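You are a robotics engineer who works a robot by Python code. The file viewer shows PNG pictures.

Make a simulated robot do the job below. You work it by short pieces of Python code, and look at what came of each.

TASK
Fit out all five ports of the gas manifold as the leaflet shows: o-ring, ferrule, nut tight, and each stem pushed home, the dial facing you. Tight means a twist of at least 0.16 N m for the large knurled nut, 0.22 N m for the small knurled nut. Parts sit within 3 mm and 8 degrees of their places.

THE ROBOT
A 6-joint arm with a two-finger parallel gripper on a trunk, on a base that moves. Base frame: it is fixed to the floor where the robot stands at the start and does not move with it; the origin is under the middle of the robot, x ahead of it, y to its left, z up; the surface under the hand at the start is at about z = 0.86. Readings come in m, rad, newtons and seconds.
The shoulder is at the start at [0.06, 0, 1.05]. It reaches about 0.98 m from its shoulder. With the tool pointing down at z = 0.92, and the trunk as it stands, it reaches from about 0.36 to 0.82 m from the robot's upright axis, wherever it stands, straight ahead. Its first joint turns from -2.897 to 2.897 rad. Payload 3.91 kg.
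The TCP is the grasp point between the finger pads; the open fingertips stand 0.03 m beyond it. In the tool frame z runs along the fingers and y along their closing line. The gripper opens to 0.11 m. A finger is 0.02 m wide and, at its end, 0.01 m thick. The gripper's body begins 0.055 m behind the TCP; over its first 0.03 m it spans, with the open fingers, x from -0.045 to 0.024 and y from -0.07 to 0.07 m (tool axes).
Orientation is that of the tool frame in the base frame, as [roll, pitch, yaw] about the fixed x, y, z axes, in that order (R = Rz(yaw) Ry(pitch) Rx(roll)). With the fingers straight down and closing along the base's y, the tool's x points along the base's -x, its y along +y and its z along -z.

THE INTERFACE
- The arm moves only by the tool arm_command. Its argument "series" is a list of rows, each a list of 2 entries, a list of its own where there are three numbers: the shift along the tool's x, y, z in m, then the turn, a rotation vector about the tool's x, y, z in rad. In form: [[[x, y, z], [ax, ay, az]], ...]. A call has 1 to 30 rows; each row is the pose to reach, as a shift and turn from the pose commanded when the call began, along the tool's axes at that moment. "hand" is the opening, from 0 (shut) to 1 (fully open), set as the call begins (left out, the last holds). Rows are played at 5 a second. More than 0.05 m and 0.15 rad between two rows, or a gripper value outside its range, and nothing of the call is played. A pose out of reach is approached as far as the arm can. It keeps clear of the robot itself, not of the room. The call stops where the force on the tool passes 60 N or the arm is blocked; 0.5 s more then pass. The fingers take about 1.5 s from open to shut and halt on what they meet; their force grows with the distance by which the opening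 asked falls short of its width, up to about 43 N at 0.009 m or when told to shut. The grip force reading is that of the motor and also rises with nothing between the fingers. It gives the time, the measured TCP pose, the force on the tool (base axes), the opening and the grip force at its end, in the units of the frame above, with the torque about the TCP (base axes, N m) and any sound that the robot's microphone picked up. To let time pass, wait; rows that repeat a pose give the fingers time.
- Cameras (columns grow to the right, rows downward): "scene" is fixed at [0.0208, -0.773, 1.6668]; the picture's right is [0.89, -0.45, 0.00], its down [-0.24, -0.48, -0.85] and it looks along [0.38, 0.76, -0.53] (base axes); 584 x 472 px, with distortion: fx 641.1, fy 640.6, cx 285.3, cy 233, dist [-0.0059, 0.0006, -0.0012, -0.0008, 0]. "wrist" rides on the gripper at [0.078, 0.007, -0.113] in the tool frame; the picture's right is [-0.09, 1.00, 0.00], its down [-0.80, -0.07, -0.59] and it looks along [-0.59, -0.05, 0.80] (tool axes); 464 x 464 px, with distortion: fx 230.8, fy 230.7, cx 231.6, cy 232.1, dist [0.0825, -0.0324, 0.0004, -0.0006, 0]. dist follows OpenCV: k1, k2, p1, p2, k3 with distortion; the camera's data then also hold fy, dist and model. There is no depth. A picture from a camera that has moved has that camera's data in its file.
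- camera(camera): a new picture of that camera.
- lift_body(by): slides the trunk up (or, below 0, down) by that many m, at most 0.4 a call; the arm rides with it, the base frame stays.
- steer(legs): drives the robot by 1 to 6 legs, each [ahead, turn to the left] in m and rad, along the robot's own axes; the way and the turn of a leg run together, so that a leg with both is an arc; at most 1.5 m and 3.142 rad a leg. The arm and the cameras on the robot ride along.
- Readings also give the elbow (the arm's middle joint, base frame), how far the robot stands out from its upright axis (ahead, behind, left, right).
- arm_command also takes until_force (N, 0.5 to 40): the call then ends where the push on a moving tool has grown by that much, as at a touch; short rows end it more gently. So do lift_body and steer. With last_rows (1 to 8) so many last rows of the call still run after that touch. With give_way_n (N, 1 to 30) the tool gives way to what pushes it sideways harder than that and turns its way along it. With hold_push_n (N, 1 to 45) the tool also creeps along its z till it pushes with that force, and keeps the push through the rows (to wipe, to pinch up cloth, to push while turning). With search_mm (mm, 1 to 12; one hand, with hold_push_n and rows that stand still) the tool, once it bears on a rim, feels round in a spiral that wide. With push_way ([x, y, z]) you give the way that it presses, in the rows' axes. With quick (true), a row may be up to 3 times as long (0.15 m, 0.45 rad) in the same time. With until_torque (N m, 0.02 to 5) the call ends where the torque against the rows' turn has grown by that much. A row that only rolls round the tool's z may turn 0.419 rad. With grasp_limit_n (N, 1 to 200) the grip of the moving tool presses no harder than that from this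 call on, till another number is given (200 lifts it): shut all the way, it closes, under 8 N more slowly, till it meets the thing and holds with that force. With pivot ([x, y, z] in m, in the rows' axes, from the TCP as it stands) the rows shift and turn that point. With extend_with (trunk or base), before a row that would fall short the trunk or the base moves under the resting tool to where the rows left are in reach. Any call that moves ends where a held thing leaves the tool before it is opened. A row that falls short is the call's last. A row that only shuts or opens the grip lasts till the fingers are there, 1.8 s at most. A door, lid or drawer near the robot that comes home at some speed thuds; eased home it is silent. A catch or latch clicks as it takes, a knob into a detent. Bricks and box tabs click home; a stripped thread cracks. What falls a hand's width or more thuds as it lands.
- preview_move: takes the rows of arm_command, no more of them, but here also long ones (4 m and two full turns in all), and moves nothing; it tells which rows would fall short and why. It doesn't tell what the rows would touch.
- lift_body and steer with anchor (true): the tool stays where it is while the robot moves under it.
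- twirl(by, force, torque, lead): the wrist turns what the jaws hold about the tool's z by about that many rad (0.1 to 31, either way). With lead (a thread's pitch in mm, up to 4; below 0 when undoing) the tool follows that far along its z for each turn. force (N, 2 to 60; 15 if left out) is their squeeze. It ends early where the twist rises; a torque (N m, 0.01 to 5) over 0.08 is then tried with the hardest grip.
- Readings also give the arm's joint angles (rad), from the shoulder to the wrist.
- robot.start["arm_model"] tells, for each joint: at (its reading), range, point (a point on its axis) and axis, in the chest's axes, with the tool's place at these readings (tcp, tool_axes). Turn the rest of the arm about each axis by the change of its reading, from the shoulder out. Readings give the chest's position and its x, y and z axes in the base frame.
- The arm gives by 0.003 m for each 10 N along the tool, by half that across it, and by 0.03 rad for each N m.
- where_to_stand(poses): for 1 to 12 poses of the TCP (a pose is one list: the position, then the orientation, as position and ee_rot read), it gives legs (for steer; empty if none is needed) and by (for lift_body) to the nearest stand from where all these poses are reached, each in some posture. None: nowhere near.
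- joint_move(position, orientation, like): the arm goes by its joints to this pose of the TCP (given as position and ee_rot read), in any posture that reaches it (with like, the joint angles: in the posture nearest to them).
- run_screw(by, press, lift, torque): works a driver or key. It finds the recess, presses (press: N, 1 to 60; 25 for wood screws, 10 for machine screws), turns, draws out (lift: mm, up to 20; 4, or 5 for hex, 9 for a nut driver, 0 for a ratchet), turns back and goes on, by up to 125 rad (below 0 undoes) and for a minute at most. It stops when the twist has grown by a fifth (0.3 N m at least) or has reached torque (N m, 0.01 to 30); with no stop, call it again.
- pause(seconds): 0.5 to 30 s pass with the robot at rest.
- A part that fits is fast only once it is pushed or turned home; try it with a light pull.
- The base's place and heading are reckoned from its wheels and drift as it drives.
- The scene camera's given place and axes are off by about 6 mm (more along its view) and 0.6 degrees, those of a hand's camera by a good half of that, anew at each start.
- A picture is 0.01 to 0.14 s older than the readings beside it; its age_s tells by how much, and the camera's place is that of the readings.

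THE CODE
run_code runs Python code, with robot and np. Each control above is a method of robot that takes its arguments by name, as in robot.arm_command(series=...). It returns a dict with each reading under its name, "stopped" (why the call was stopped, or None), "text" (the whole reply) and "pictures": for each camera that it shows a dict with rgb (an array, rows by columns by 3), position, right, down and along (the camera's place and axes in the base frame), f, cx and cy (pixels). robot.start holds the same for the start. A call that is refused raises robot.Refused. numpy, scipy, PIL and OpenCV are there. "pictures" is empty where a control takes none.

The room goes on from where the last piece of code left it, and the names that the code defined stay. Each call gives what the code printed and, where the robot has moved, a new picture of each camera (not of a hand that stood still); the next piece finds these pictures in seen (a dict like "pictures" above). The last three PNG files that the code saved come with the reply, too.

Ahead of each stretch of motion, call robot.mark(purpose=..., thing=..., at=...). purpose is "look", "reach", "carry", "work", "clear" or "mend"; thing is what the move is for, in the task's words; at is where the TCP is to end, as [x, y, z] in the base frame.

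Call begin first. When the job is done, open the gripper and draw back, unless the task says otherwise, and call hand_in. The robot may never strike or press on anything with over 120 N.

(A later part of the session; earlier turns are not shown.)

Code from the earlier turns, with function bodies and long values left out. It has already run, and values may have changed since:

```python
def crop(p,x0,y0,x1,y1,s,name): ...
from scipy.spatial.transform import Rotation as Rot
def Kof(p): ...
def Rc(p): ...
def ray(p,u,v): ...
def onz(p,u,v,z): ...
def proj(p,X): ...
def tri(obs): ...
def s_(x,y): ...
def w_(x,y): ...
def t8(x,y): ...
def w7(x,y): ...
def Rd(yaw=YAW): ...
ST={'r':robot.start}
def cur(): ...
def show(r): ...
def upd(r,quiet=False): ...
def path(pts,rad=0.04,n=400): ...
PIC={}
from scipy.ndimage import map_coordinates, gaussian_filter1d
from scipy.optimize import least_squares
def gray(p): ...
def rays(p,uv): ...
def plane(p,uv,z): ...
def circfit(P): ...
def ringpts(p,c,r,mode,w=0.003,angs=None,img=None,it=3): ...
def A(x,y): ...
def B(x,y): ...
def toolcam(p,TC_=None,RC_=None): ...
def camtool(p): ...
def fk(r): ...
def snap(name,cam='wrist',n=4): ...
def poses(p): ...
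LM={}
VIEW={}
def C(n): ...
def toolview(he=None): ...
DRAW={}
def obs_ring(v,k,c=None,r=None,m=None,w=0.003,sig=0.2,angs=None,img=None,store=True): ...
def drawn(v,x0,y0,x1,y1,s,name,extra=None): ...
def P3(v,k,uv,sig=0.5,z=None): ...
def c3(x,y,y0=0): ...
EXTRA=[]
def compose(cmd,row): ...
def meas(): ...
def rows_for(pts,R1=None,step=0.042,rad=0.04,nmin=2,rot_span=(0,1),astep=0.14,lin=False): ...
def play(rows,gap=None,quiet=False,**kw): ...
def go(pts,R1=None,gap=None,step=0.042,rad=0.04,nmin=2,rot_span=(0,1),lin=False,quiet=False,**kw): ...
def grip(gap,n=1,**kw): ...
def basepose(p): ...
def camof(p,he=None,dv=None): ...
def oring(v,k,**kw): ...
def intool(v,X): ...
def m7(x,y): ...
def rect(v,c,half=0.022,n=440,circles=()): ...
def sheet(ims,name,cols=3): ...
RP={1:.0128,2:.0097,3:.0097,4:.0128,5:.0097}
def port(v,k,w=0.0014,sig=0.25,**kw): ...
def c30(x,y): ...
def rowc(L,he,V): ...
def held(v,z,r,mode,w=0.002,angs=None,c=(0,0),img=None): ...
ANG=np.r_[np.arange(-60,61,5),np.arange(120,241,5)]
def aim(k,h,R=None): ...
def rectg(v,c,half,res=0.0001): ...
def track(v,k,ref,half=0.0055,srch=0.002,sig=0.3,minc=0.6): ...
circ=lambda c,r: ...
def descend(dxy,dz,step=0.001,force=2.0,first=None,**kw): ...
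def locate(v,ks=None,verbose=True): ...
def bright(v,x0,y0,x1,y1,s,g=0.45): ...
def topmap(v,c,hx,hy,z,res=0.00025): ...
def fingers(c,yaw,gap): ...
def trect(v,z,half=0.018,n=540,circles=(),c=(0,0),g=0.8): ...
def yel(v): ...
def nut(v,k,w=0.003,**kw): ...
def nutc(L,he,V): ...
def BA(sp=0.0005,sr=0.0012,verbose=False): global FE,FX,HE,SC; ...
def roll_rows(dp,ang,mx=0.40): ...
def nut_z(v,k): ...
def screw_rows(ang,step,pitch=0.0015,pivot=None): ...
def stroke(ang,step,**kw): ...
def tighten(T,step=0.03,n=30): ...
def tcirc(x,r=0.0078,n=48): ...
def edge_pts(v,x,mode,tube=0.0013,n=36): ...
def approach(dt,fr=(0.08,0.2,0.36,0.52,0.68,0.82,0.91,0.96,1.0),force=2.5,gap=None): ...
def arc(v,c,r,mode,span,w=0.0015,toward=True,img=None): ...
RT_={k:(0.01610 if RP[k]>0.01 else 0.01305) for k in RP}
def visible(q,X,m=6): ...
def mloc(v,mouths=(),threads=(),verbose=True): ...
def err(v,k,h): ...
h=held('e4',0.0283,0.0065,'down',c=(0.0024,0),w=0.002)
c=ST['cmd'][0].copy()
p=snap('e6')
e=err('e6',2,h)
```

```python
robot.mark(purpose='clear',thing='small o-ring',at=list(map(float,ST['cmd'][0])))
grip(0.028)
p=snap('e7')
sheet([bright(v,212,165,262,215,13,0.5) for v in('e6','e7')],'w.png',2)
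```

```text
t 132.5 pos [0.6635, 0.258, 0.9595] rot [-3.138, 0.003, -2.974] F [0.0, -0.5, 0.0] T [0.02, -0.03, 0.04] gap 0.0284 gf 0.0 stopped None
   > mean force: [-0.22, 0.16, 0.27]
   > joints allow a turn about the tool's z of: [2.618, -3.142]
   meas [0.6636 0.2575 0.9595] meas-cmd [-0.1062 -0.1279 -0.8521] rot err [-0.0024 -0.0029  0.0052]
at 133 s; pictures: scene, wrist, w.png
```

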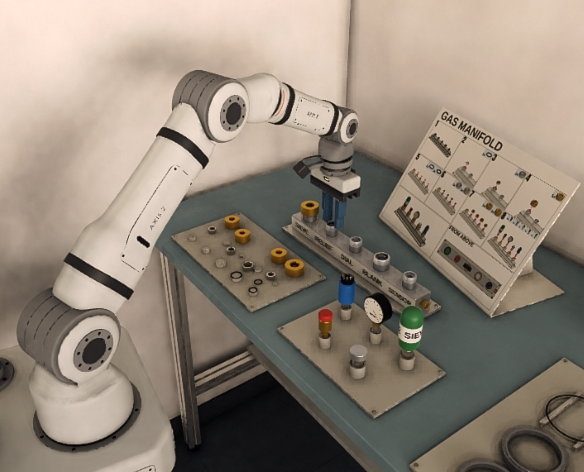

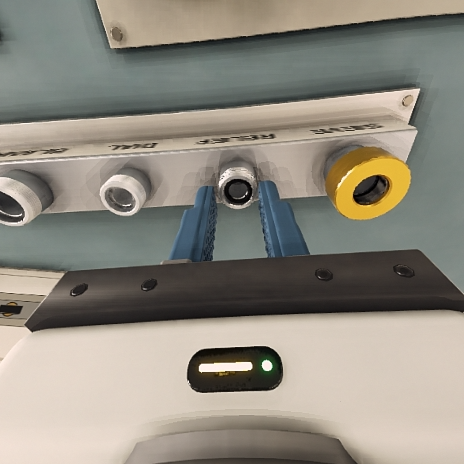

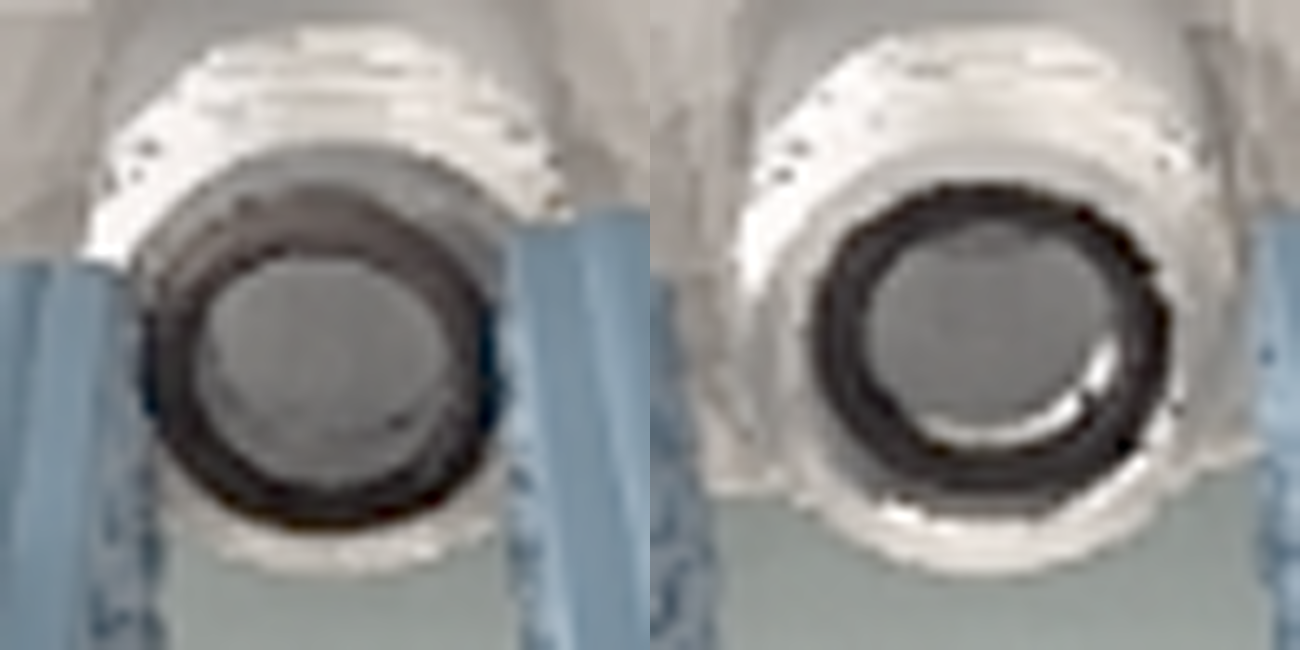

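```python
for k,(a,b) in {'sensor holder':((743,478),(583,487)),'dial holder':((862,570),(406,524)),'sieve holder':((989,668),(249,556)),'sieve top':((1008,490),(248,700)),'dial face':((855,482),(424,581)),'sensor top':((748,357),(625,598))}.items():
    print(k,*tri([(C('s1'),*s_(*a)[1:]),(C('w0'),*w_(*b)[1:])]))
ST['cmd']=(ST['cmd'][0]+[-0.0005,0.0004,-0.0005],Rot.from_rotvec([-0.001,-0.003,0.002]).as_matrix()@ST['cmd'][1])
o=LM['oS2']
robot.mark(purpose='reach',thing='small o-ring',at=[float(o[0]),float(o[1]),0.896])
c=ST['cmd'][0].copy()
go([c+[0,0,0.03],[o[0],o[1],0.975],[o[0],o[1],0.912]],Rd(),rad=0.05)
p=snap('f1');poses(p)
c_,_=oring('f1','oS2',store=False); print(intool('f1',c_))
crop(p,130,110,340,260,6,'w2.png')
```

```text
sensor holder [0.556  0.0303 0.8877] [0.0021, 0.0021]
dial holder [ 0.5697 -0.0504  0.8858] [0.0028, 0.0028]
sieve holder [ 0.5838 -0.128   0.8826] [0.0038, 0.0038]
sieve top [ 0.5855 -0.1279  0.9857] [0.001, 0.001]
dial face [ 0.5644 -0.0495  0.9405] [0.0002, 0.0002]
sensor top [0.5571 0.0253 0.9669] [0.0043, 0.0043]
t 134.8 pos [0.4579, 0.2124, 0.9129] rot [3.137, 0.0, -2.975] F [-0.5, 0.1, -0.1] T [0.01, -0.03, 0.01] gap 0.0284 gf 0.0 stopped None
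   > joints allow a turn about the tool's z of: [2.618, -3.316]
   meas [0.4577 0.2124 0.9131] meas-cmd [-0.0054 -1.6462  1.1302] rot err [0.0035 0.0013 0.0044]
cam [0.4567 0.214  0.9136] [0.0044 0.0016 0.0048]
read [0.4579 0.2124 0.9129] [0.0045 0.0008 0.0043]
fk [0.4576 0.2125 0.9134] [0.0024 0.0019 0.0046]
f1 oS2 [0.4577 0.2135 0.8671] r 0.0095 sd 0.00012 48
[-0.0004  0.0004  0.0462]
at 135 s; pictures: scene, wrist, w2.png
```

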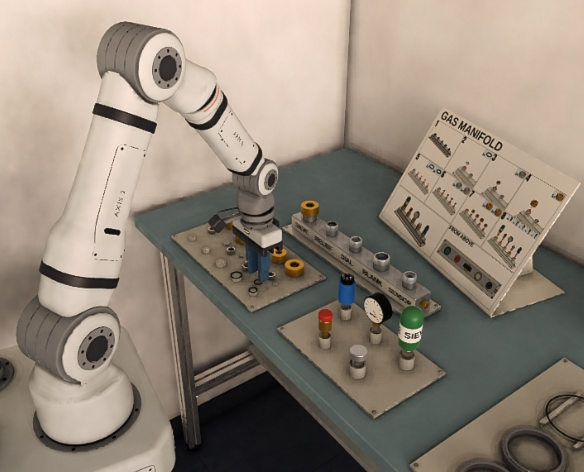

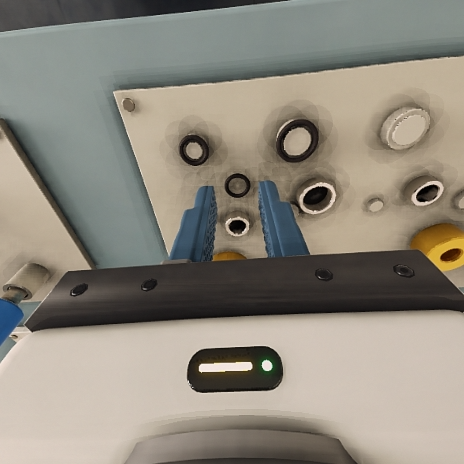

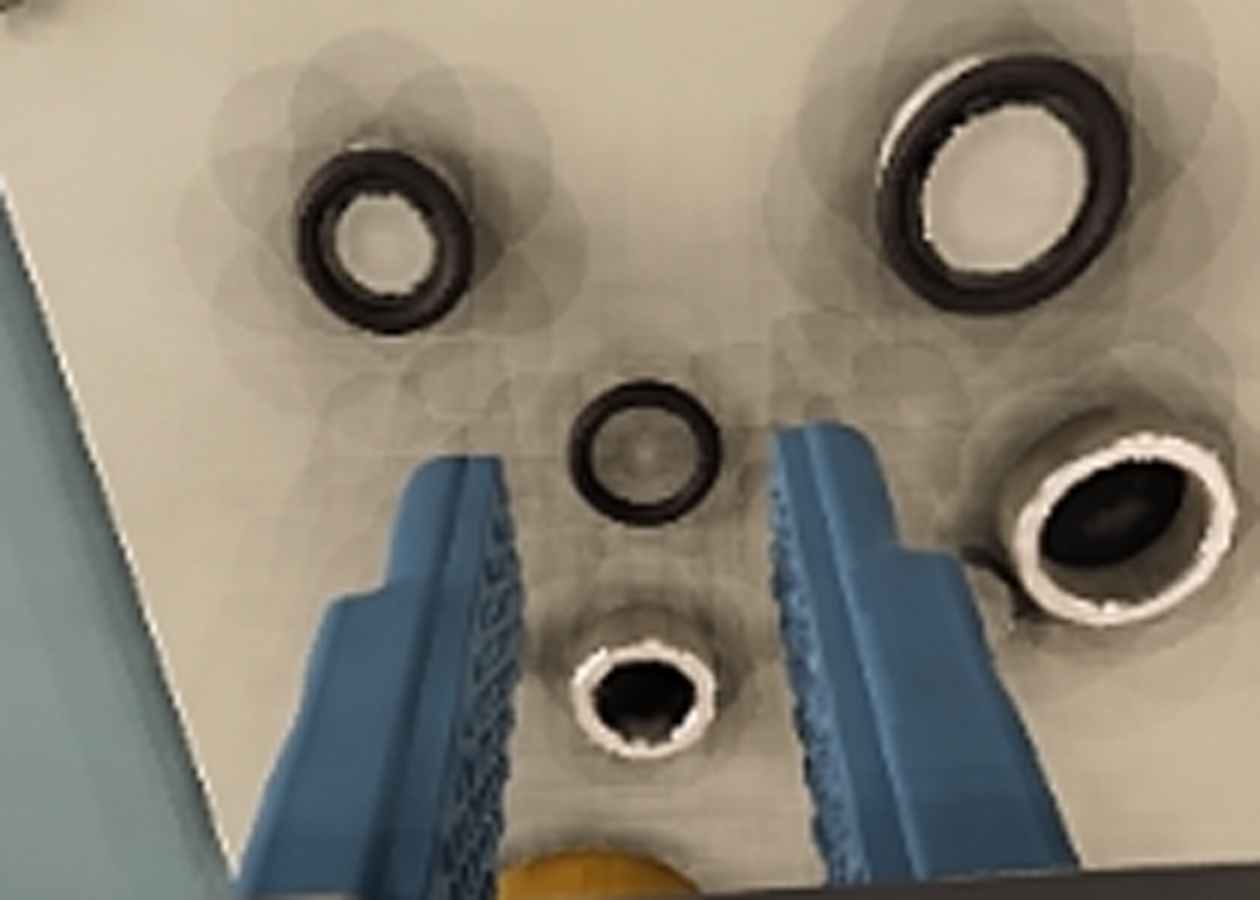

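```python
descend([0.0002,0.0002],0.022,first=[0.003,0.007,0.011,0.014,0.0155])
grip(0.0153)
p=snap('f2')
h=held('f2',0.0287,0.0065,'down',w=0.002)
crop(p,190,150,290,240,12,'w2.png')
```

```text
t 137.1 pos [0.4589, 0.2133, 0.8958] rot [3.139, 0.0, -2.974] F [-0.7, -0.3, 1.3] T [-0.03, 0.01, 0.0] gap 0.0284 gf 0.1 stopped stopped in row 9: the force on the tool changed by as much as was asked; the commanded pose now lies on the row's line, as far along as the tool got
   > joints allow a turn about the tool's z of: [2.618, -3.316]
   > stopped in row 9: the force on the tool changed by as much as was asked; the commanded pose now lies on the row's line, as far along as the tool got
   meas [0.4587 0.213  0.8961] meas-cmd [0. 0. 0.] rot err [ 0.0024 -0.0001  0.0047]
t 137.6 pos [0.459, 0.2132, 0.8959] rot [3.139, 0.0, -2.974] F [-0.5, -0.4, 0.4] T [-0.01, 0.01, -0.03] gap 0.0177 gf 12.2 stopped None
   > mean force: [-0.04, -0.13, 0.67]
   > joints allow a turn about the tool's z of: [2.618, -3.316]
   meas [0.4586 0.2128 0.8962] meas-cmd [ 0.6589 -1.4453  0.0998] rot err [0.002  0.0008 0.0047]
held f2 [-0.0008  0.0002  0.0287] r 0.00637 sd 0.00037 48
at 138 s; pictures: scene, wrist, w2.png
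```

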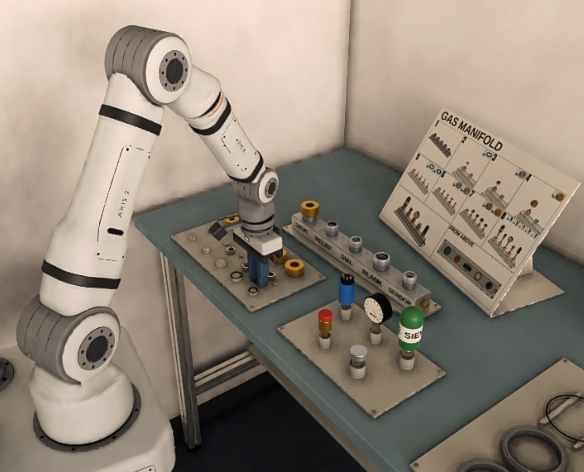

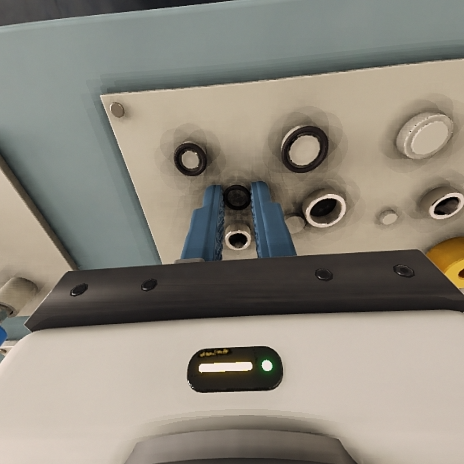

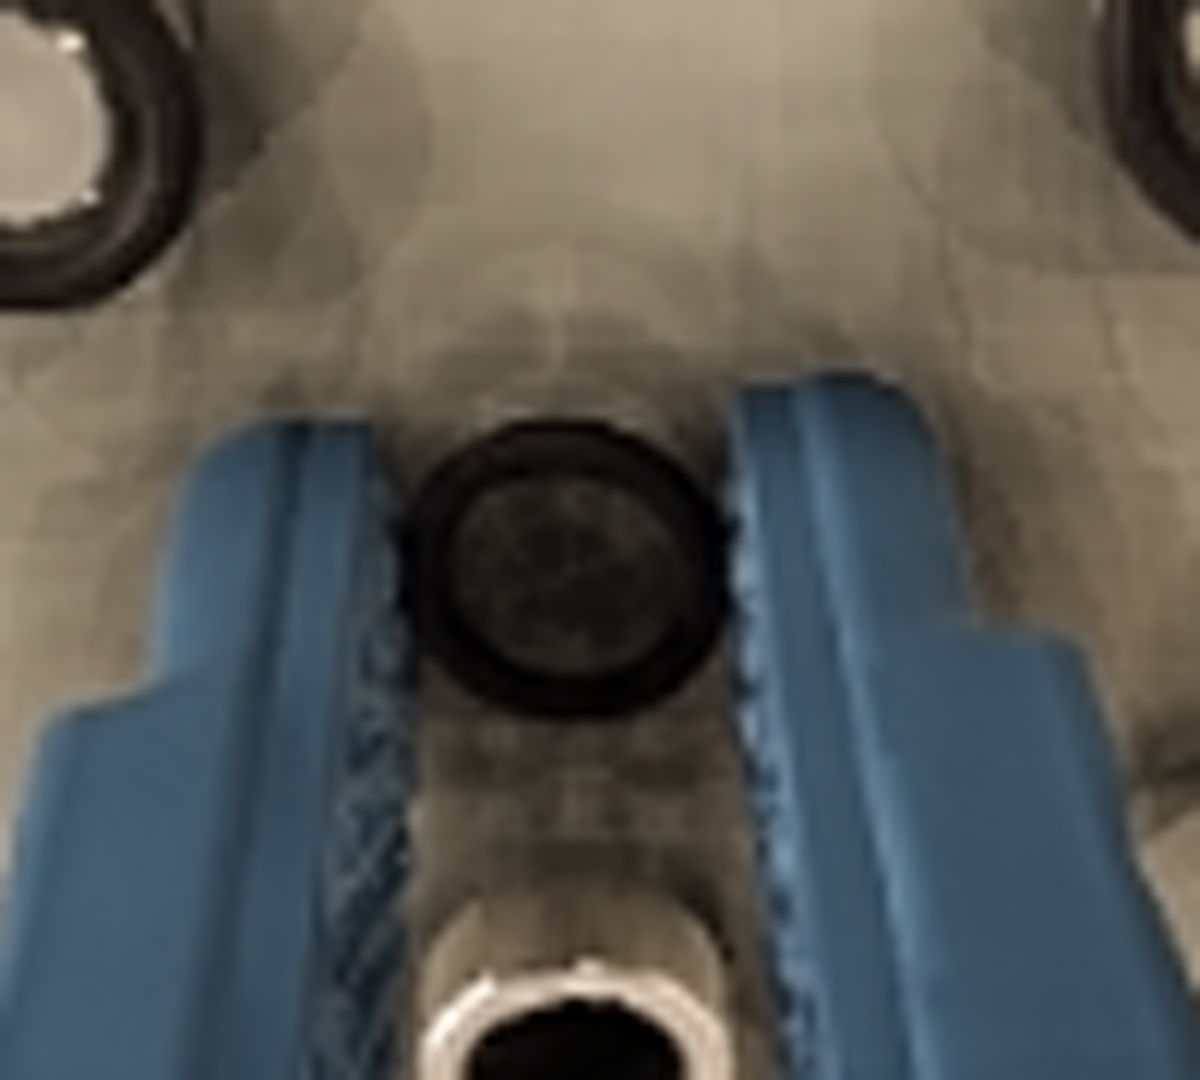

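```python
h=held('f2',0.0287,0.0094,'up',w=0.0015,angs=ANG); h[1]=0; t=aim(3,h)
robot.mark(purpose='carry',thing='small o-ring',at=[float(t[0]),float(t[1]),0.9595])
c=ST['cmd'][0].copy()
go([c+[0,0,0.09],[t[0],t[1],1.0],[t[0],t[1],0.9655]],Rd(),rad=0.05)
p=snap('f3'); poses(p); mloc('f3',(2,4,5),(2,3,4,5)); e=err('f3',3,h)
drawn('f3',0,130,400,260,4,'w.png')
sheet([trect('f3',0.0287,half=0.014,circles=(0.0065,0.0091),c=h[:2],n=500,g=0.5)],'w2.png',1)
```

```text
held f2 [-0.0008  0.      0.0287] r 0.00967 sd 0.0003 50
t 140.0 pos [0.6726, 0.18, 0.9646] rot [3.139, -0.002, -2.974] F [0.3, -0.1, 1.2] T [0.04, 0.0, 0.02] gap 0.0177 gf 12.3 stopped None
   > joints allow a turn about the tool's z of: [2.793, -3.142]
   meas [0.6726 0.1798 0.965 ] meas-cmd [ 0.4164  0.5203 -0.5358] rot err [0.0025 0.0013 0.0053]
cam [0.672  0.1807 0.9652] [0.0043 0.0018 0.0066]
read [0.6726 0.18   0.9646] [0.0022 0.0024 0.0053]
fk [0.6726 0.1796 0.9653] [0.0027 0.0002 0.0052]
f3 ['p2', 'p4', 't2', 't3', 't4', 't5'] corr [-0.0005  0.0004 -0.0005  0.      0.0001  0.0003] tcp [0.6719 0.1804 0.9647] res [-0.2 -0.4  0.8  0.3  0.2 -0.4  0.1  0.4 -0.6  0.4  0.1 -0.5]
error mm [-0.25  1.19  6.38] | tcp-cmd [-0.21  1.1  -0.84]
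at 140 s; pictures: scene, wrist, w.png, w2.png
```

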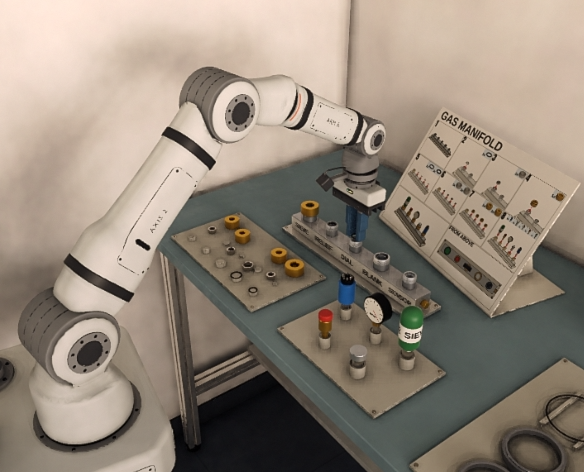

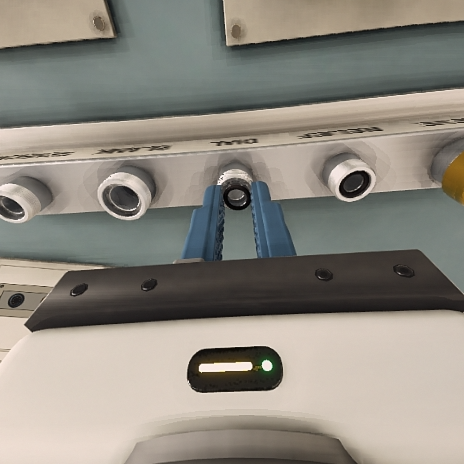

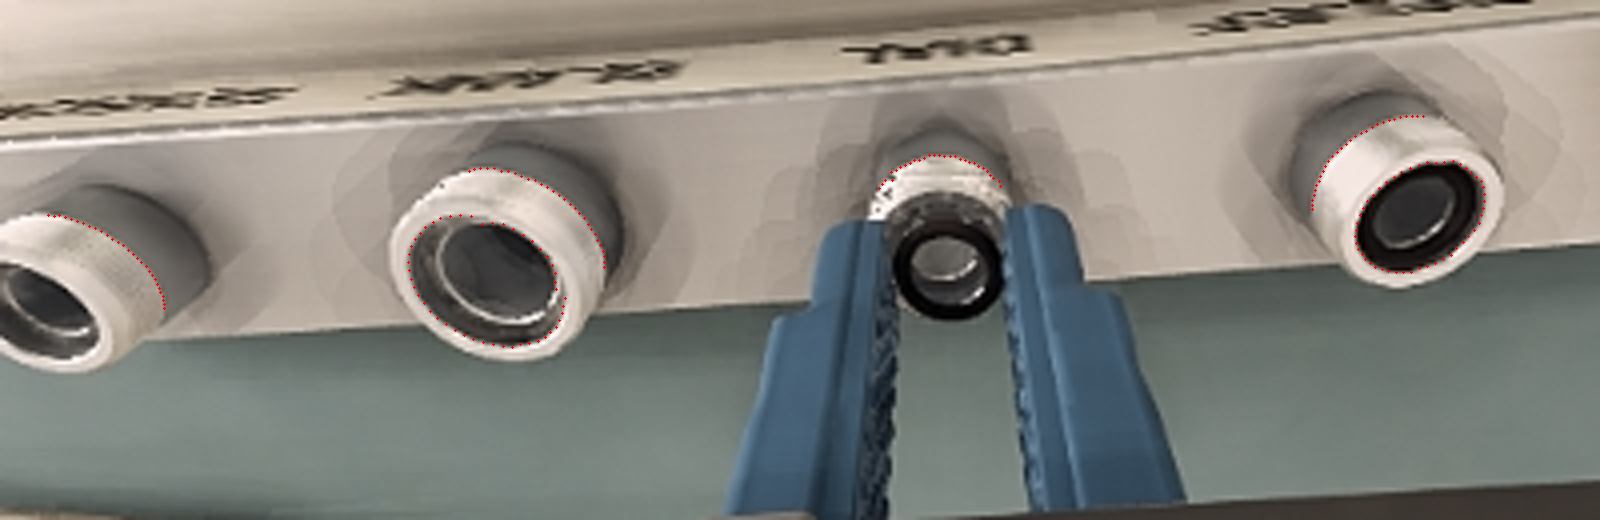

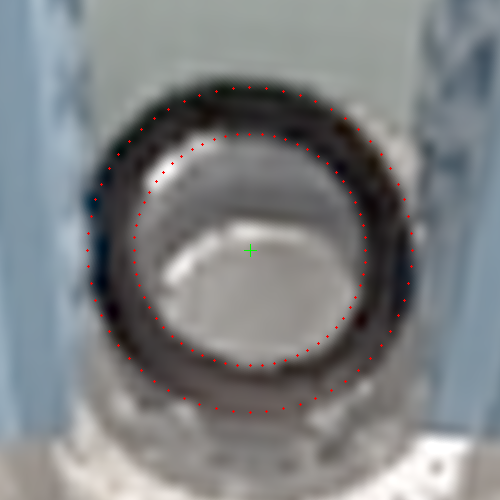

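```python
descend([0.0002,-0.0006],0.009,first=[0.0015,0.003])
p=snap('f4'); mloc('f4',(2,4,5),(2,3,4,5)); e=err('f4',3,h)
crop(p,190,150,290,240,8,'w2.png')
```

```text
t 141.7 pos [0.6724, 0.1794, 0.9603] rot [3.139, 0.0, -2.974] F [-1.0, 0.4, 1.5] T [0.0, 0.02, -0.01] gap 0.0177 gf 12.5 stopped stopped in row 6: the force on the tool changed by as much as was asked; the commanded pose now lies on the row's line, as far along as the tool got
   > joints allow a turn about the tool's z of: [2.793, -3.142]
   > stopped in row 6: the force on the tool changed by as much as was asked; the commanded pose now lies on the row's line, as far along as the tool got
   meas [0.6727 0.1787 0.9605] meas-cmd [0. 0. 0.] rot err [0.0022 0.0002 0.0045]
f4 ['p2', 'p4', 't2', 't3', 't4', 't5'] corr [ 0.      0.0004 -0.0007  0.0003  0.0001  0.0007] tcp [0.6725 0.1792 0.9598] res [-0.4  0.1  0.7  0.2  0.4 -0.6 -0.2  0.2 -0.8  0.1  0.5 -0.1]
error mm [0.36 0.01 1.52] | tcp-cmd [ 0.17  0.54 -0.69]
at 142 s; pictures: scene, wrist, w2.png
```

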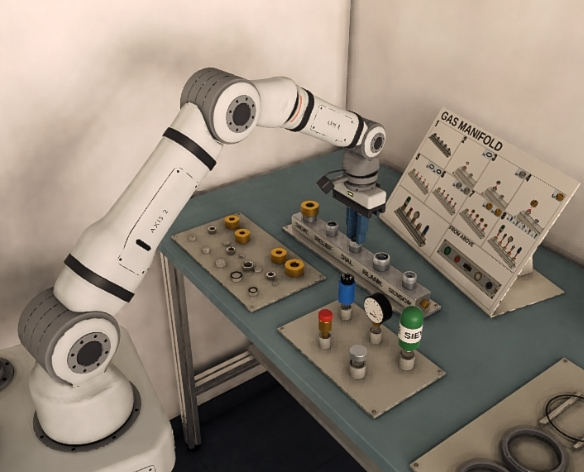

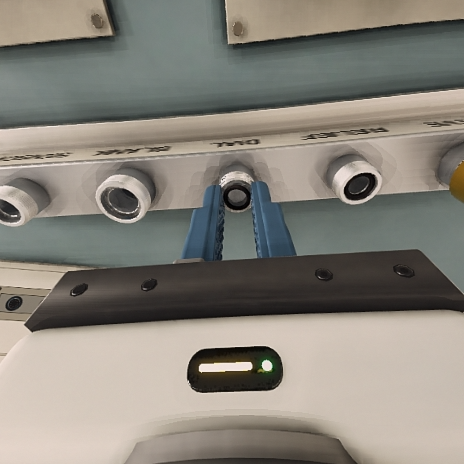

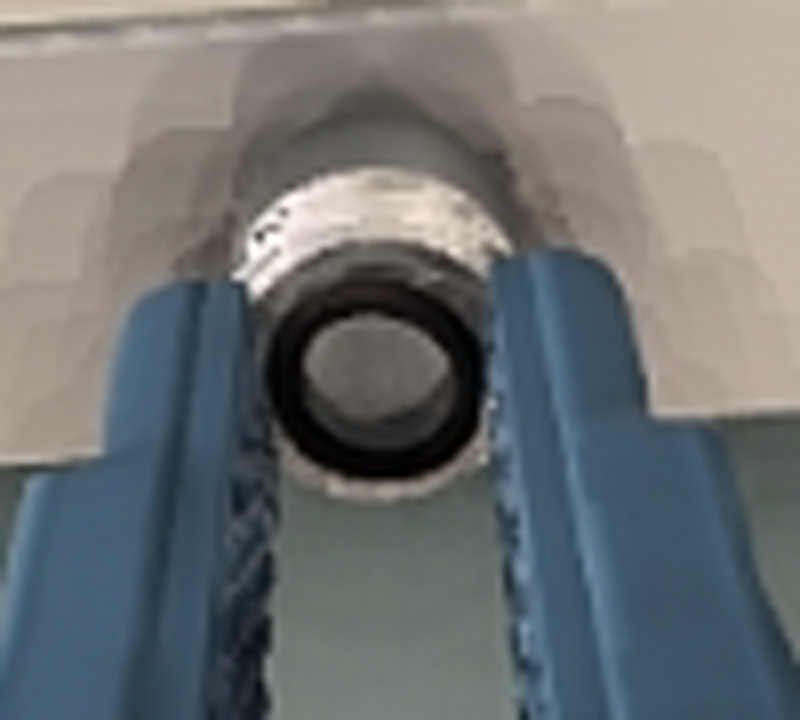

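```python
robot.mark(purpose='clear',thing='small o-ring',at=list(map(float,ST['cmd'][0])))
grip(0.028)
p=snap('f5')
sheet([bright(v,212,168,262,218,10,0.5) for v in('f4','f5')],'w.png',2)
```

```text
t 142.3 pos [0.6726, 0.1793, 0.9599] rot [3.139, 0.0, -2.974] F [-0.4, -0.9, 0.5] T [0.0, 0.02, 0.02] gap 0.0282 gf 0.1 stopped None
   > mean force: [0.16, -0.16, 0.4]
   > joints allow a turn about the tool's z of: [2.793, -3.142]
   meas [0.6728 0.1787 0.9596] meas-cmd [ 0.4178 -0.0018 -0.9053] rot err [0.002  0.0013 0.0055]
at 142 s; pictures: scene, wrist, w.png
```

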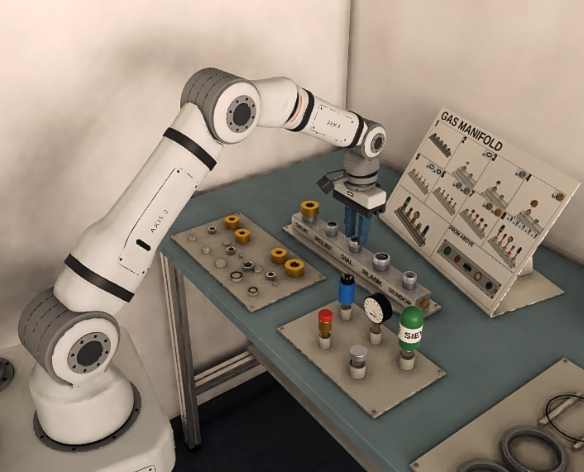

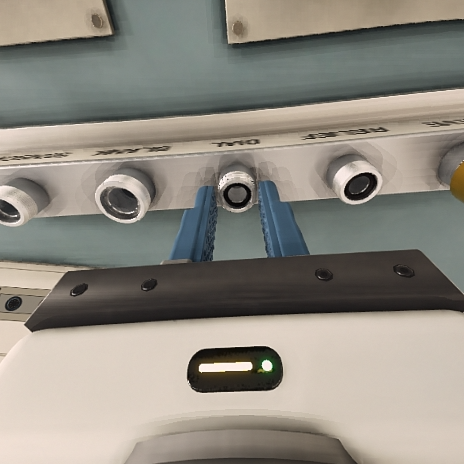

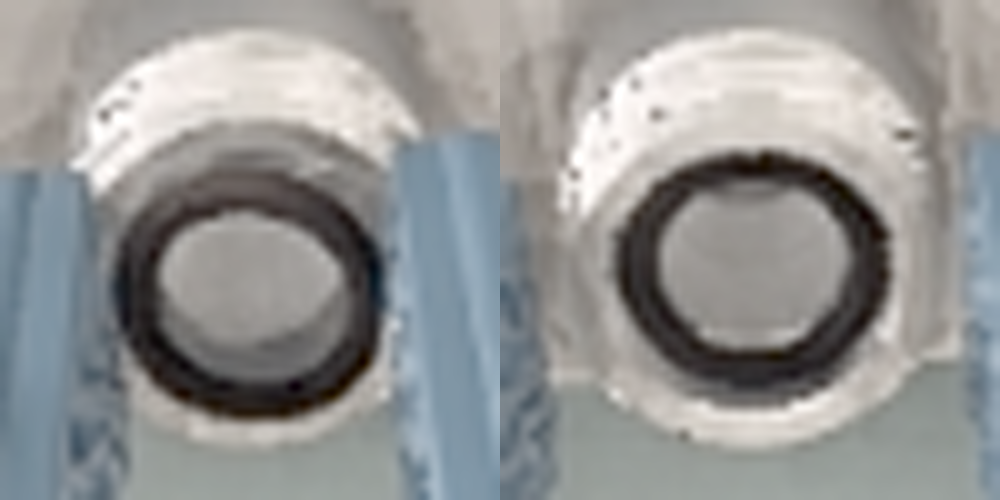

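```python
ST['cmd']=(ST['cmd'][0]+[0.0002,0.0004,-0.0005],Rot.from_rotvec([0.001,0.0,0.004]).as_matrix()@ST['cmd'][1])
o=LM['oL1']
robot.mark(purpose='reach',thing='large o-ring',at=[float(o[0]),float(o[1]),0.9034])
c=ST['cmd'][0].copy()
go([c+[0,0,0.03],[o[0],o[1],0.975],[o[0],o[1],0.916]],Rd(),gap=0.034,rad=0.05)
p=snap('g1');poses(p)
oring('g1','oL1'); oring('g1','oS1'); track('g1','parts screw FR','a2'); obs_ring('g1','fS2',w=0.002); locate('g1')
print(intool('g1',o),C('g1')['tt']-ST['cmd'][0])
```

```text
t 145.0 pos [0.4215, 0.2476, 0.9179] rot [3.141, -0.004, -2.981] F [-1.0, -0.3, 0.0] T [-0.01, 0.0, -0.01] gap 0.0342 gf 0.1 stopped None
   > joints allow a turn about the tool's z of: [2.443, -3.316]
   meas [0.4223 0.2467 0.9174] meas-cmd [-0.4138 -0.7985  1.3842] rot err [ 0.0001  0.003  -0.0023]
cam [0.4227 0.2475 0.9177] [ 0.0029  0.0011 -0.0025]
read [0.4215 0.2476 0.9179] [-0.0001  0.004  -0.0017]
fk [0.423  0.2457 0.9169] [ 0.0002  0.002  -0.003 ]
g1 oL1 [0.4233 0.2479 0.8751] r 0.01273 sd 0.00035 48
g1 oS1 [0.4333 0.184  0.8751] r 0.00961 sd 0.00015 48
g1 parts screw FR shift mm 0.7 -0.5 ncc 0.93 
g1 fS2 [0.4515 0.345  0.8758] r 0.00822 sd 0.00015 48
g1 corr [ 0.     -0.0003 -0.0013 -0.0001  0.0001 -0.0007] tcp [0.4226 0.2463 0.9161] res [-0.1 -0.3  1.  -0.7 -0.1  0.2 -0.9  0.3]
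[-0.0004  0.0011  0.041 ] [-0.0001 -0.0012  0.0001]
at 145 s; pictures: scene, wrist
```

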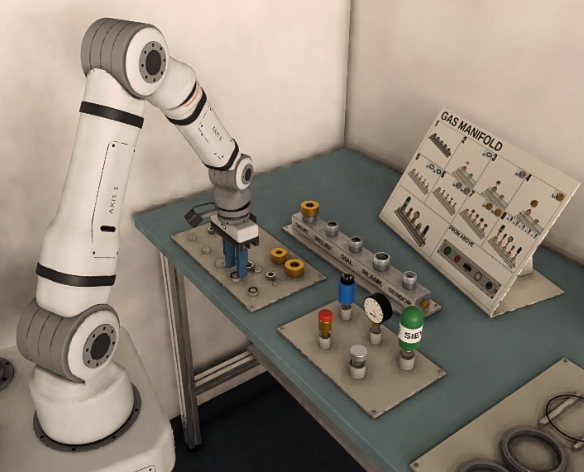

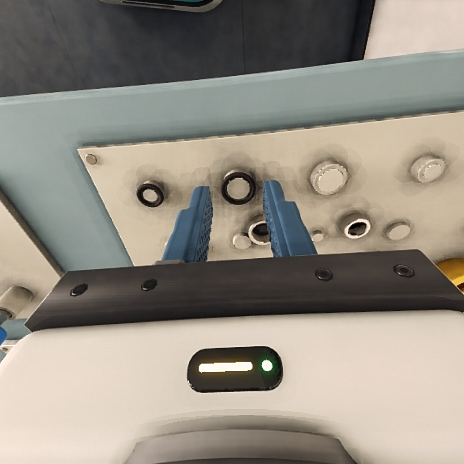

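```python
c=ST['cmd'][0].copy()
go(c+[0.0001,0.0007,-0.0126],step=0.005)
p=snap('g2');poses(p)
oring('g2','oL1'); oring('g2','oS1'); track('g2','parts screw FR','a2'); obs_ring('g2','fS2',w=0.002); locate('g2')
hg=intool('g2',o); print(hg,C('g2')['tt']-ST['cmd'][0])
if 0.0274<hg[2]<0.0291:
    grip(0.022); p=snap('g3'); h=held('g3',hg[2],0.0126,'up',w=0.0015,angs=ANG); crop(p,190,150,290,240,8,'w2.png')
```

```text
t 146.2 pos [0.423, 0.2484, 0.9032] rot [3.141, -0.002, -2.979] F [0.2, -0.6, -0.5] T [0.02, 0.01, -0.04] gap 0.0342 gf 0.0 stopped None
   > joints allow a turn about the tool's z of: [2.443, -3.316]
   meas [0.4229 0.2478 0.9039] meas-cmd [ 0.1098 -0.3991  0.4665] rot err [0.0002 0.002  0.0001]
cam [0.4226 0.2475 0.903 ] [0.0013 0.0018 0.0015]
read [0.423  0.2484 0.9032] [0.0003 0.0021 0.0003]
fk [0.4228 0.2471 0.9045] [0.0001 0.0019 0.    ]
g2 oL1 [0.4231 0.2471 0.8751] r 0.01269 sd 0.00029 48
g2 oS1 [0.433  0.1838 0.8751] r 0.00959 sd 0.00022 48
g2 parts screw FR shift mm 0.3 -0.5 ncc 0.88 
g2 fS2 [0.4513 0.3434 0.8758] r 0.00815 sd 0.00016 48
g2 corr [-0.0003  0.0004 -0.0002  0.0001  0.      0.0004] tcp [0.4225 0.2479 0.9036] res [ 0.  -0.4  0.1 -0.8 -0.   1.   0.1  0.1]
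[-0.0001 -0.0005  0.0285] [-0.0003 -0.0003  0.0002]
t 146.9 pos [0.422, 0.2491, 0.9046] rot [3.141, -0.002, -2.979] F [0.0, 0.2, -0.2] T [0.02, -0.02, 0.01] gap 0.0247 gf 11.5 stopped None
   > mean force: [0.04, -0.06, -0.13]
   > joints allow a turn about the tool's z of: [2.443, -3.316]
   meas [0.4226 0.2482 0.9048] meas-cmd [-0.1535  0.0705  1.4153] rot err [0.0002 0.002  0.0001]
held g3 [-0.0013 -0.0001  0.0285] r 0.01293 sd 0.00022 50
at 147 s; pictures: scene, wrist, w2.png
```

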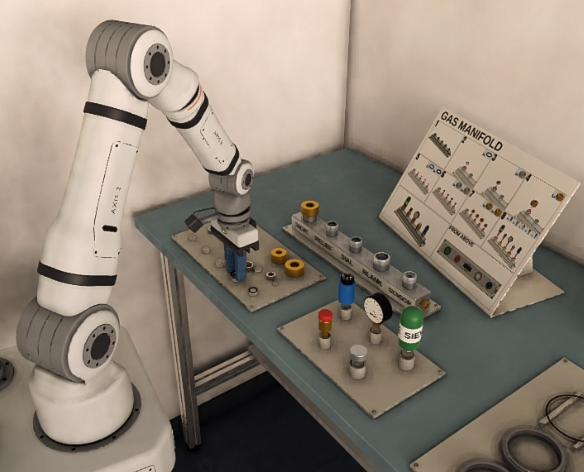

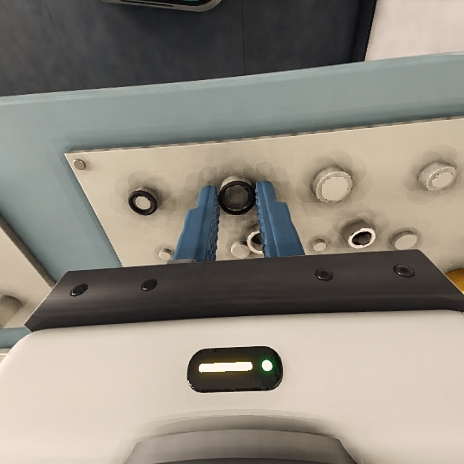

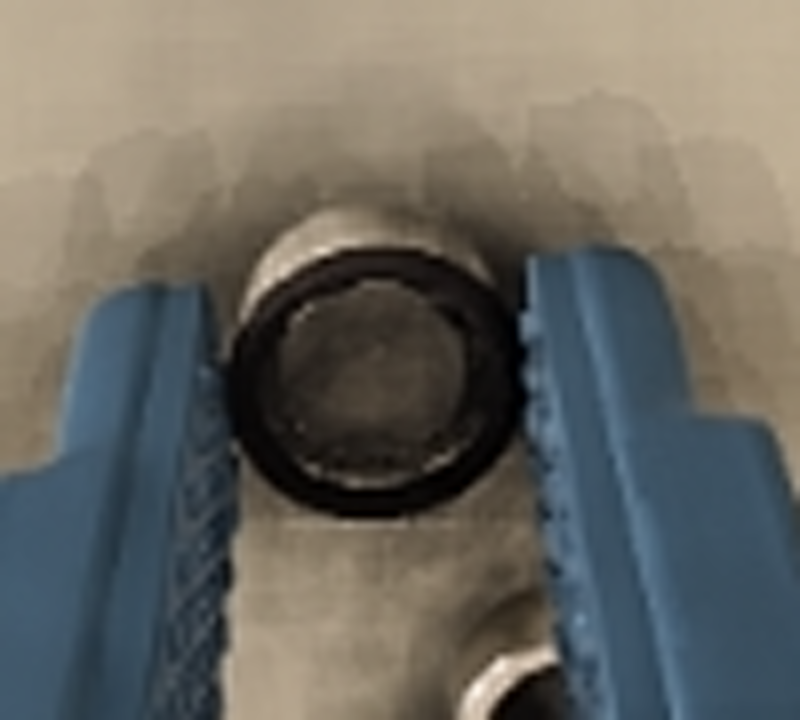

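```python
oring('g3','oS1'); track('g3','parts screw FR','a2'); obs_ring('g3','fS2',w=0.002); locate('g3')
print(intool('g3',o),C('g3')['tt']-C('g2')['tt'])
sheet([trect(v,0.0285,half=0.018,circles=(0.0097,0.0123),n=500,g=0.5) for v in('a6','g2','g3')],'w2.png',3)
```

```text
g3 oS1 [0.433  0.1841 0.8751] r 0.00958 sd 0.00032 48
g3 parts screw FR shift mm 0.4 -0.2 ncc 0.93 
g3 fS2 [0.4513 0.344  0.8758] r 0.00819 sd 0.00021 48
g3 corr [-0.0001 -0.     -0.0004 -0.0001  0.0001  0.0001] tcp [0.4227 0.2478 0.9041] res [ 0.4 -0.8 -0.3  0.7 -0.2 -0. ]
[ 0.     -0.0004  0.029 ] [ 0.0002 -0.0001  0.0005]
at 147 s; pictures: w2.png
```

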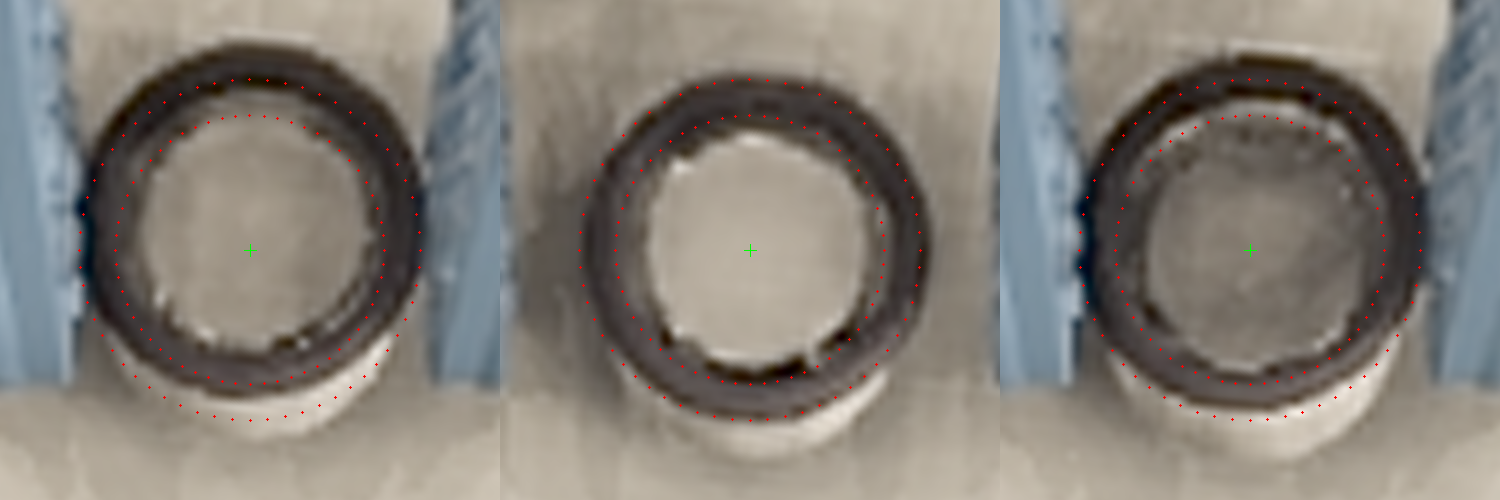

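```python
h=np.array([-0.001,0,0.0287]); t=aim(4,h)
robot.mark(purpose='carry',thing='large o-ring',at=[float(t[0]),float(t[1]),0.9595])
c=ST['cmd'][0].copy()
go([c+[0,0,0.11],[t[0],t[1],1.02]],Rd(),rad=0.09)
p=snap('g4'); poses(p)
for v in('b1','g4'):
    held(v,0.0285,0.0097,'down',c=(-0.0015,0)); held(v,0.0285,0.011,'dark',w=0.003,angs=ANG,c=(-0.0015,0))
for k in(2,3,4,5): port('g4',k)
track('g4','mscrew FR','w0',srch=0.004,minc=0.5); track('g4','stemtray screw FL','a1'); track('g4','parts screw BR','b1')
drawn('g4',0,40,464,260,3,'w.png')
sheet([trect(v,0.0285,half=0.018,circles=(0.0097,0.0123),n=600,g=0.5) for v in('b1','g4')],'w2.png',2)
```

```text
t 149.9 pos [0.6842, 0.0997, 1.0198] rot [3.141, -0.004, -2.979] F [0.6, 0.6, -0.9] T [0.01, 0.03, -0.03] gap 0.0247 gf 11.4 stopped None
   > joints allow a turn about the tool's z of: [2.967, -2.967]
   meas [0.6842 0.0993 1.0199] meas-cmd [-0.1178 -1.0275 -0.1232] rot err [-0.0002  0.0038  0.001 ]
cam [0.6825 0.0999 1.0191] [0.0025 0.0034 0.0022]
read [0.6842 0.0997 1.0198] [-0.0001  0.004   0.0003]
fk [0.6843 0.0989 1.02  ] [-0.0004  0.0035  0.0017]
held b1 [-0.002  -0.0001  0.0285] r 0.00969 sd 0.00012 48
held b1 [-0.0021 -0.      0.0285] r 0.01119 sd 0.00014 50
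held g4 [-0.0012 -0.0002  0.0285] r 0.00973 sd 0.00018 48
held g4 [-0.0013 -0.      0.0285] r 0.01117 sd 0.0003 50
g4 p2 [0.6608 0.2579 0.9296] r 0.00984 sd 0.00017 48
g4 p3 [0.6731 0.1787 0.9296] r 0.00976 sd 0.00019 48
g4 p4 [0.6855 0.0995 0.9295] r 0.0131 sd 0.00024 48
g4 p5 [0.6981 0.0204 0.9295] r 0.00972 sd 0.00032 48
g4 mscrew FR shift mm 1.0 -0.7 ncc 0.86 
g4 stemtray screw FL shift mm -2.0 2.0 ncc 0.02 REJ
g4 parts screw BR shift mm -0.1 -2.0 ncc 0.35 REJ
at 150 s; pictures: scene, wrist, w.png, w2.png
```

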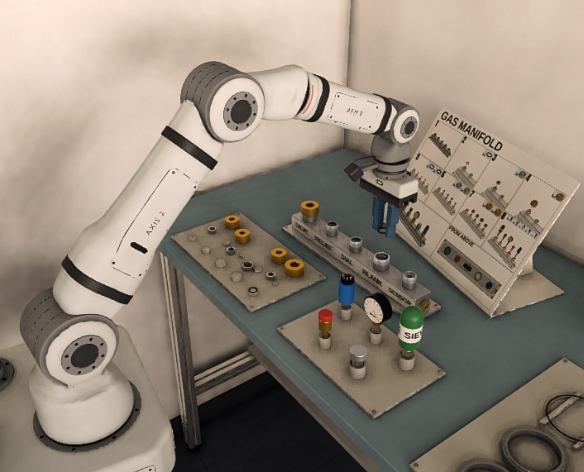

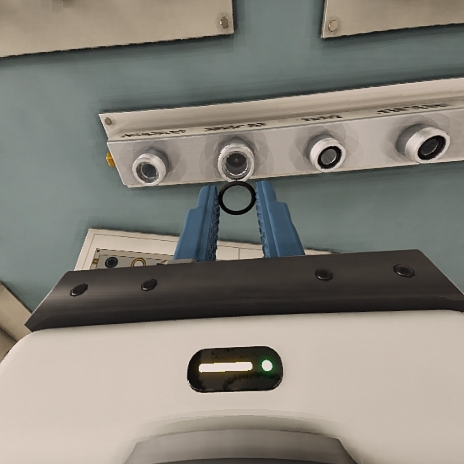

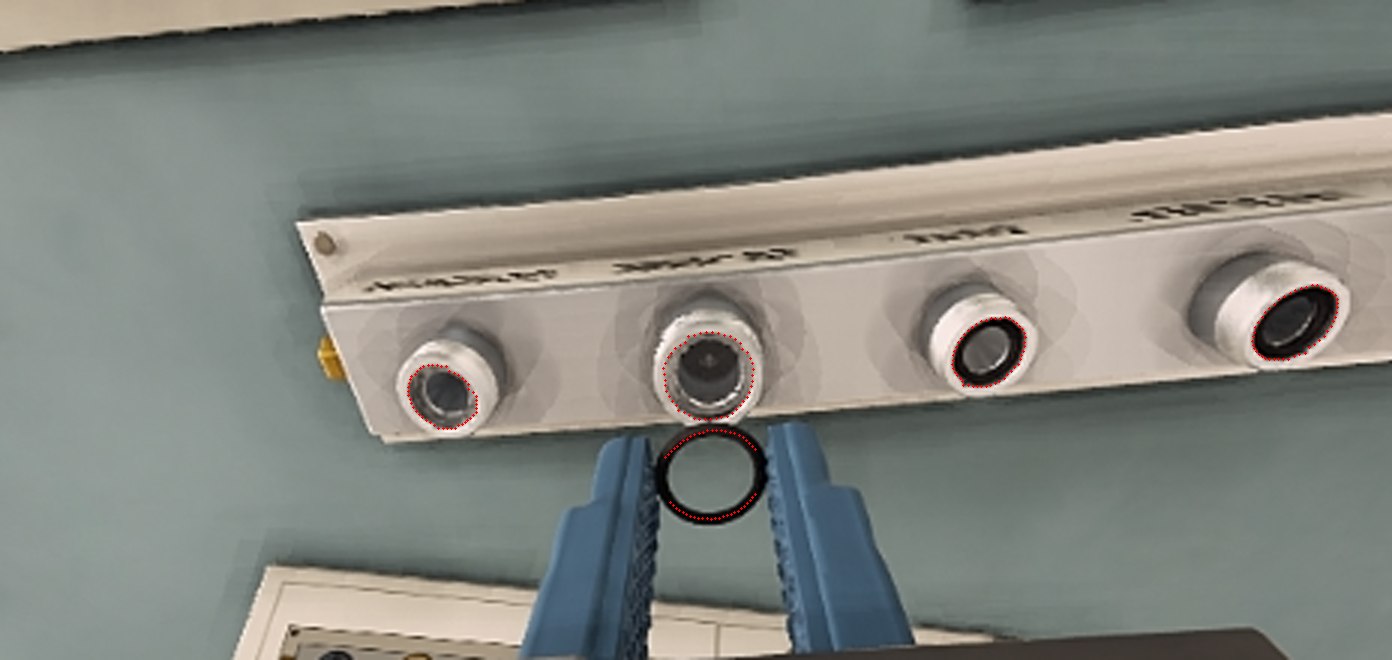

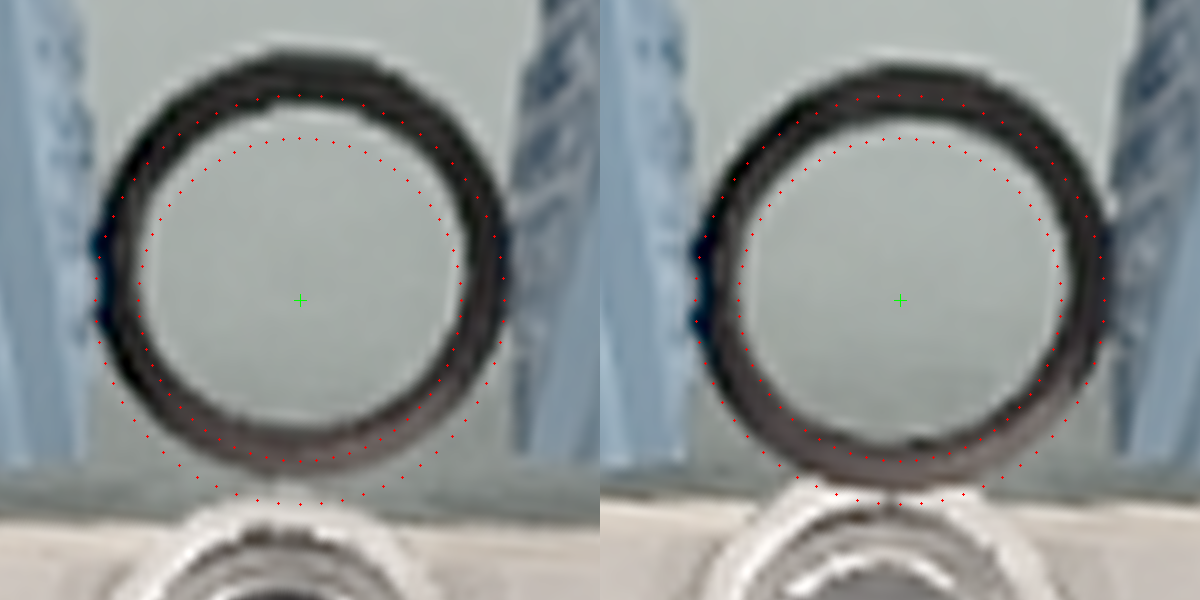

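```python
for v,ks in {'f3':(2,4),'f5':(2,3,4),'e7':(2,3)}.items():
    for k in ks: port(v,k)
EXTRA.append(lambda L,he,V:(np.linalg.norm(L['p5']-L['p1'])-0.32)/0.0004)
s=BA(); print([LM['p%d'%k] for k in range(1,6)])
h=held('g4',0.0286,0.0097,'down',c=(-0.0015,0))
mloc('g4',(2,3,5),(2,3,4,5)); e=err('g4',4,h)
c=ST['cmd'][0].copy()
go([c[0]-e[0]-0.0002,c[1]-e[1]-0.0003,0.9650],step=0.022)
p=snap('g5'); mloc('g5',(2,3,5),(2,3,4,5)); e=err('g5',4,h)
```

```text
f3 p2 [0.6606 0.2583 0.9296] r 0.00984 sd 0.00011 48
f3 p4 [0.6853 0.1004 0.9295] r 0.01282 sd 0.00031 48
f5 p2 [0.6604 0.2578 0.9296] r 0.00983 sd 0.00011 48
f5 p3 [0.6726 0.1789 0.9296] r 0.00964 sd 0.00041 48
f5 p4 [0.6853 0.0997 0.9295] r 0.01286 sd 0.00025 48
e7 p2 [0.6606 0.2577 0.9296] r 0.0097 sd 0.00031 48
e7 p3 [0.673  0.1788 0.9296] r 0.00971 sd 0.00016 48
rms 0.4473888323091456 HE [-0.0038 -0.0023  0.002   0.0062 -0.0046  0.0031] +- [0.0003 0.0002 0.0003 0.0009 0.0017 0.0011] e [0.0011 0.0088] SC [-0.0052 -0.0052 -0.0008  0.0021  0.0002 -0.0106]
[array([0.6482, 0.3371, 0.9297]), array([0.6606, 0.2581, 0.9296]), array([0.673 , 0.179 , 0.9296]), array([0.6854, 0.0999, 0.9296]), array([0.6978, 0.0209, 0.9296])]
held g4 [-0.0012 -0.0001  0.0286] r 0.00974 sd 0.00018 48
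g4 ['p2', 'p3', 'p5', 't2', 't3', 't4', 't5'] corr [-0.0001  0.0005 -0.0002 -0.0001 -0.     -0.    ] tcp [0.6837 0.0998 1.0195] res [-0.3 -0.2 -0.2  0.   0.  -0.2 -0.2 -0.   0.6 -0.1  0.7  0.3 -0.4  0.1]
error mm [-0.55 -0.04 61.35] | tcp-cmd [-0.62 -0.51 -0.47]
t 151.1 pos [0.6838, 0.0996, 0.9647] rot [3.141, -0.004, -2.979] F [0.9, -0.6, 0.8] T [-0.03, -0.04, 0.01] gap 0.0247 gf 11.2 stopped None
   > joints allow a turn about the tool's z of: [2.967, -2.967]
   meas [0.6842 0.0993 0.9646] meas-cmd [-0.4699 -0.7815 -0.4415] rot err [-0.0002  0.0038 -0.    ]
g5 ['p3', 'p5', 't3', 't4', 't5'] corr [ 0.0005  0.0002  0.0003 -0.0002 -0.0001  0.0005] tcp [0.6848 0.0996 0.9646] res [-0.5 -0.1  0.5  0.2  0.4 -0.5  0.1  0.7 -0.5  0.1]
error mm [ 0.54 -0.29  6.42] | tcp-cmd [ 0.11 -0.48 -0.39]
at 151 s; pictures: scene, wrist
```

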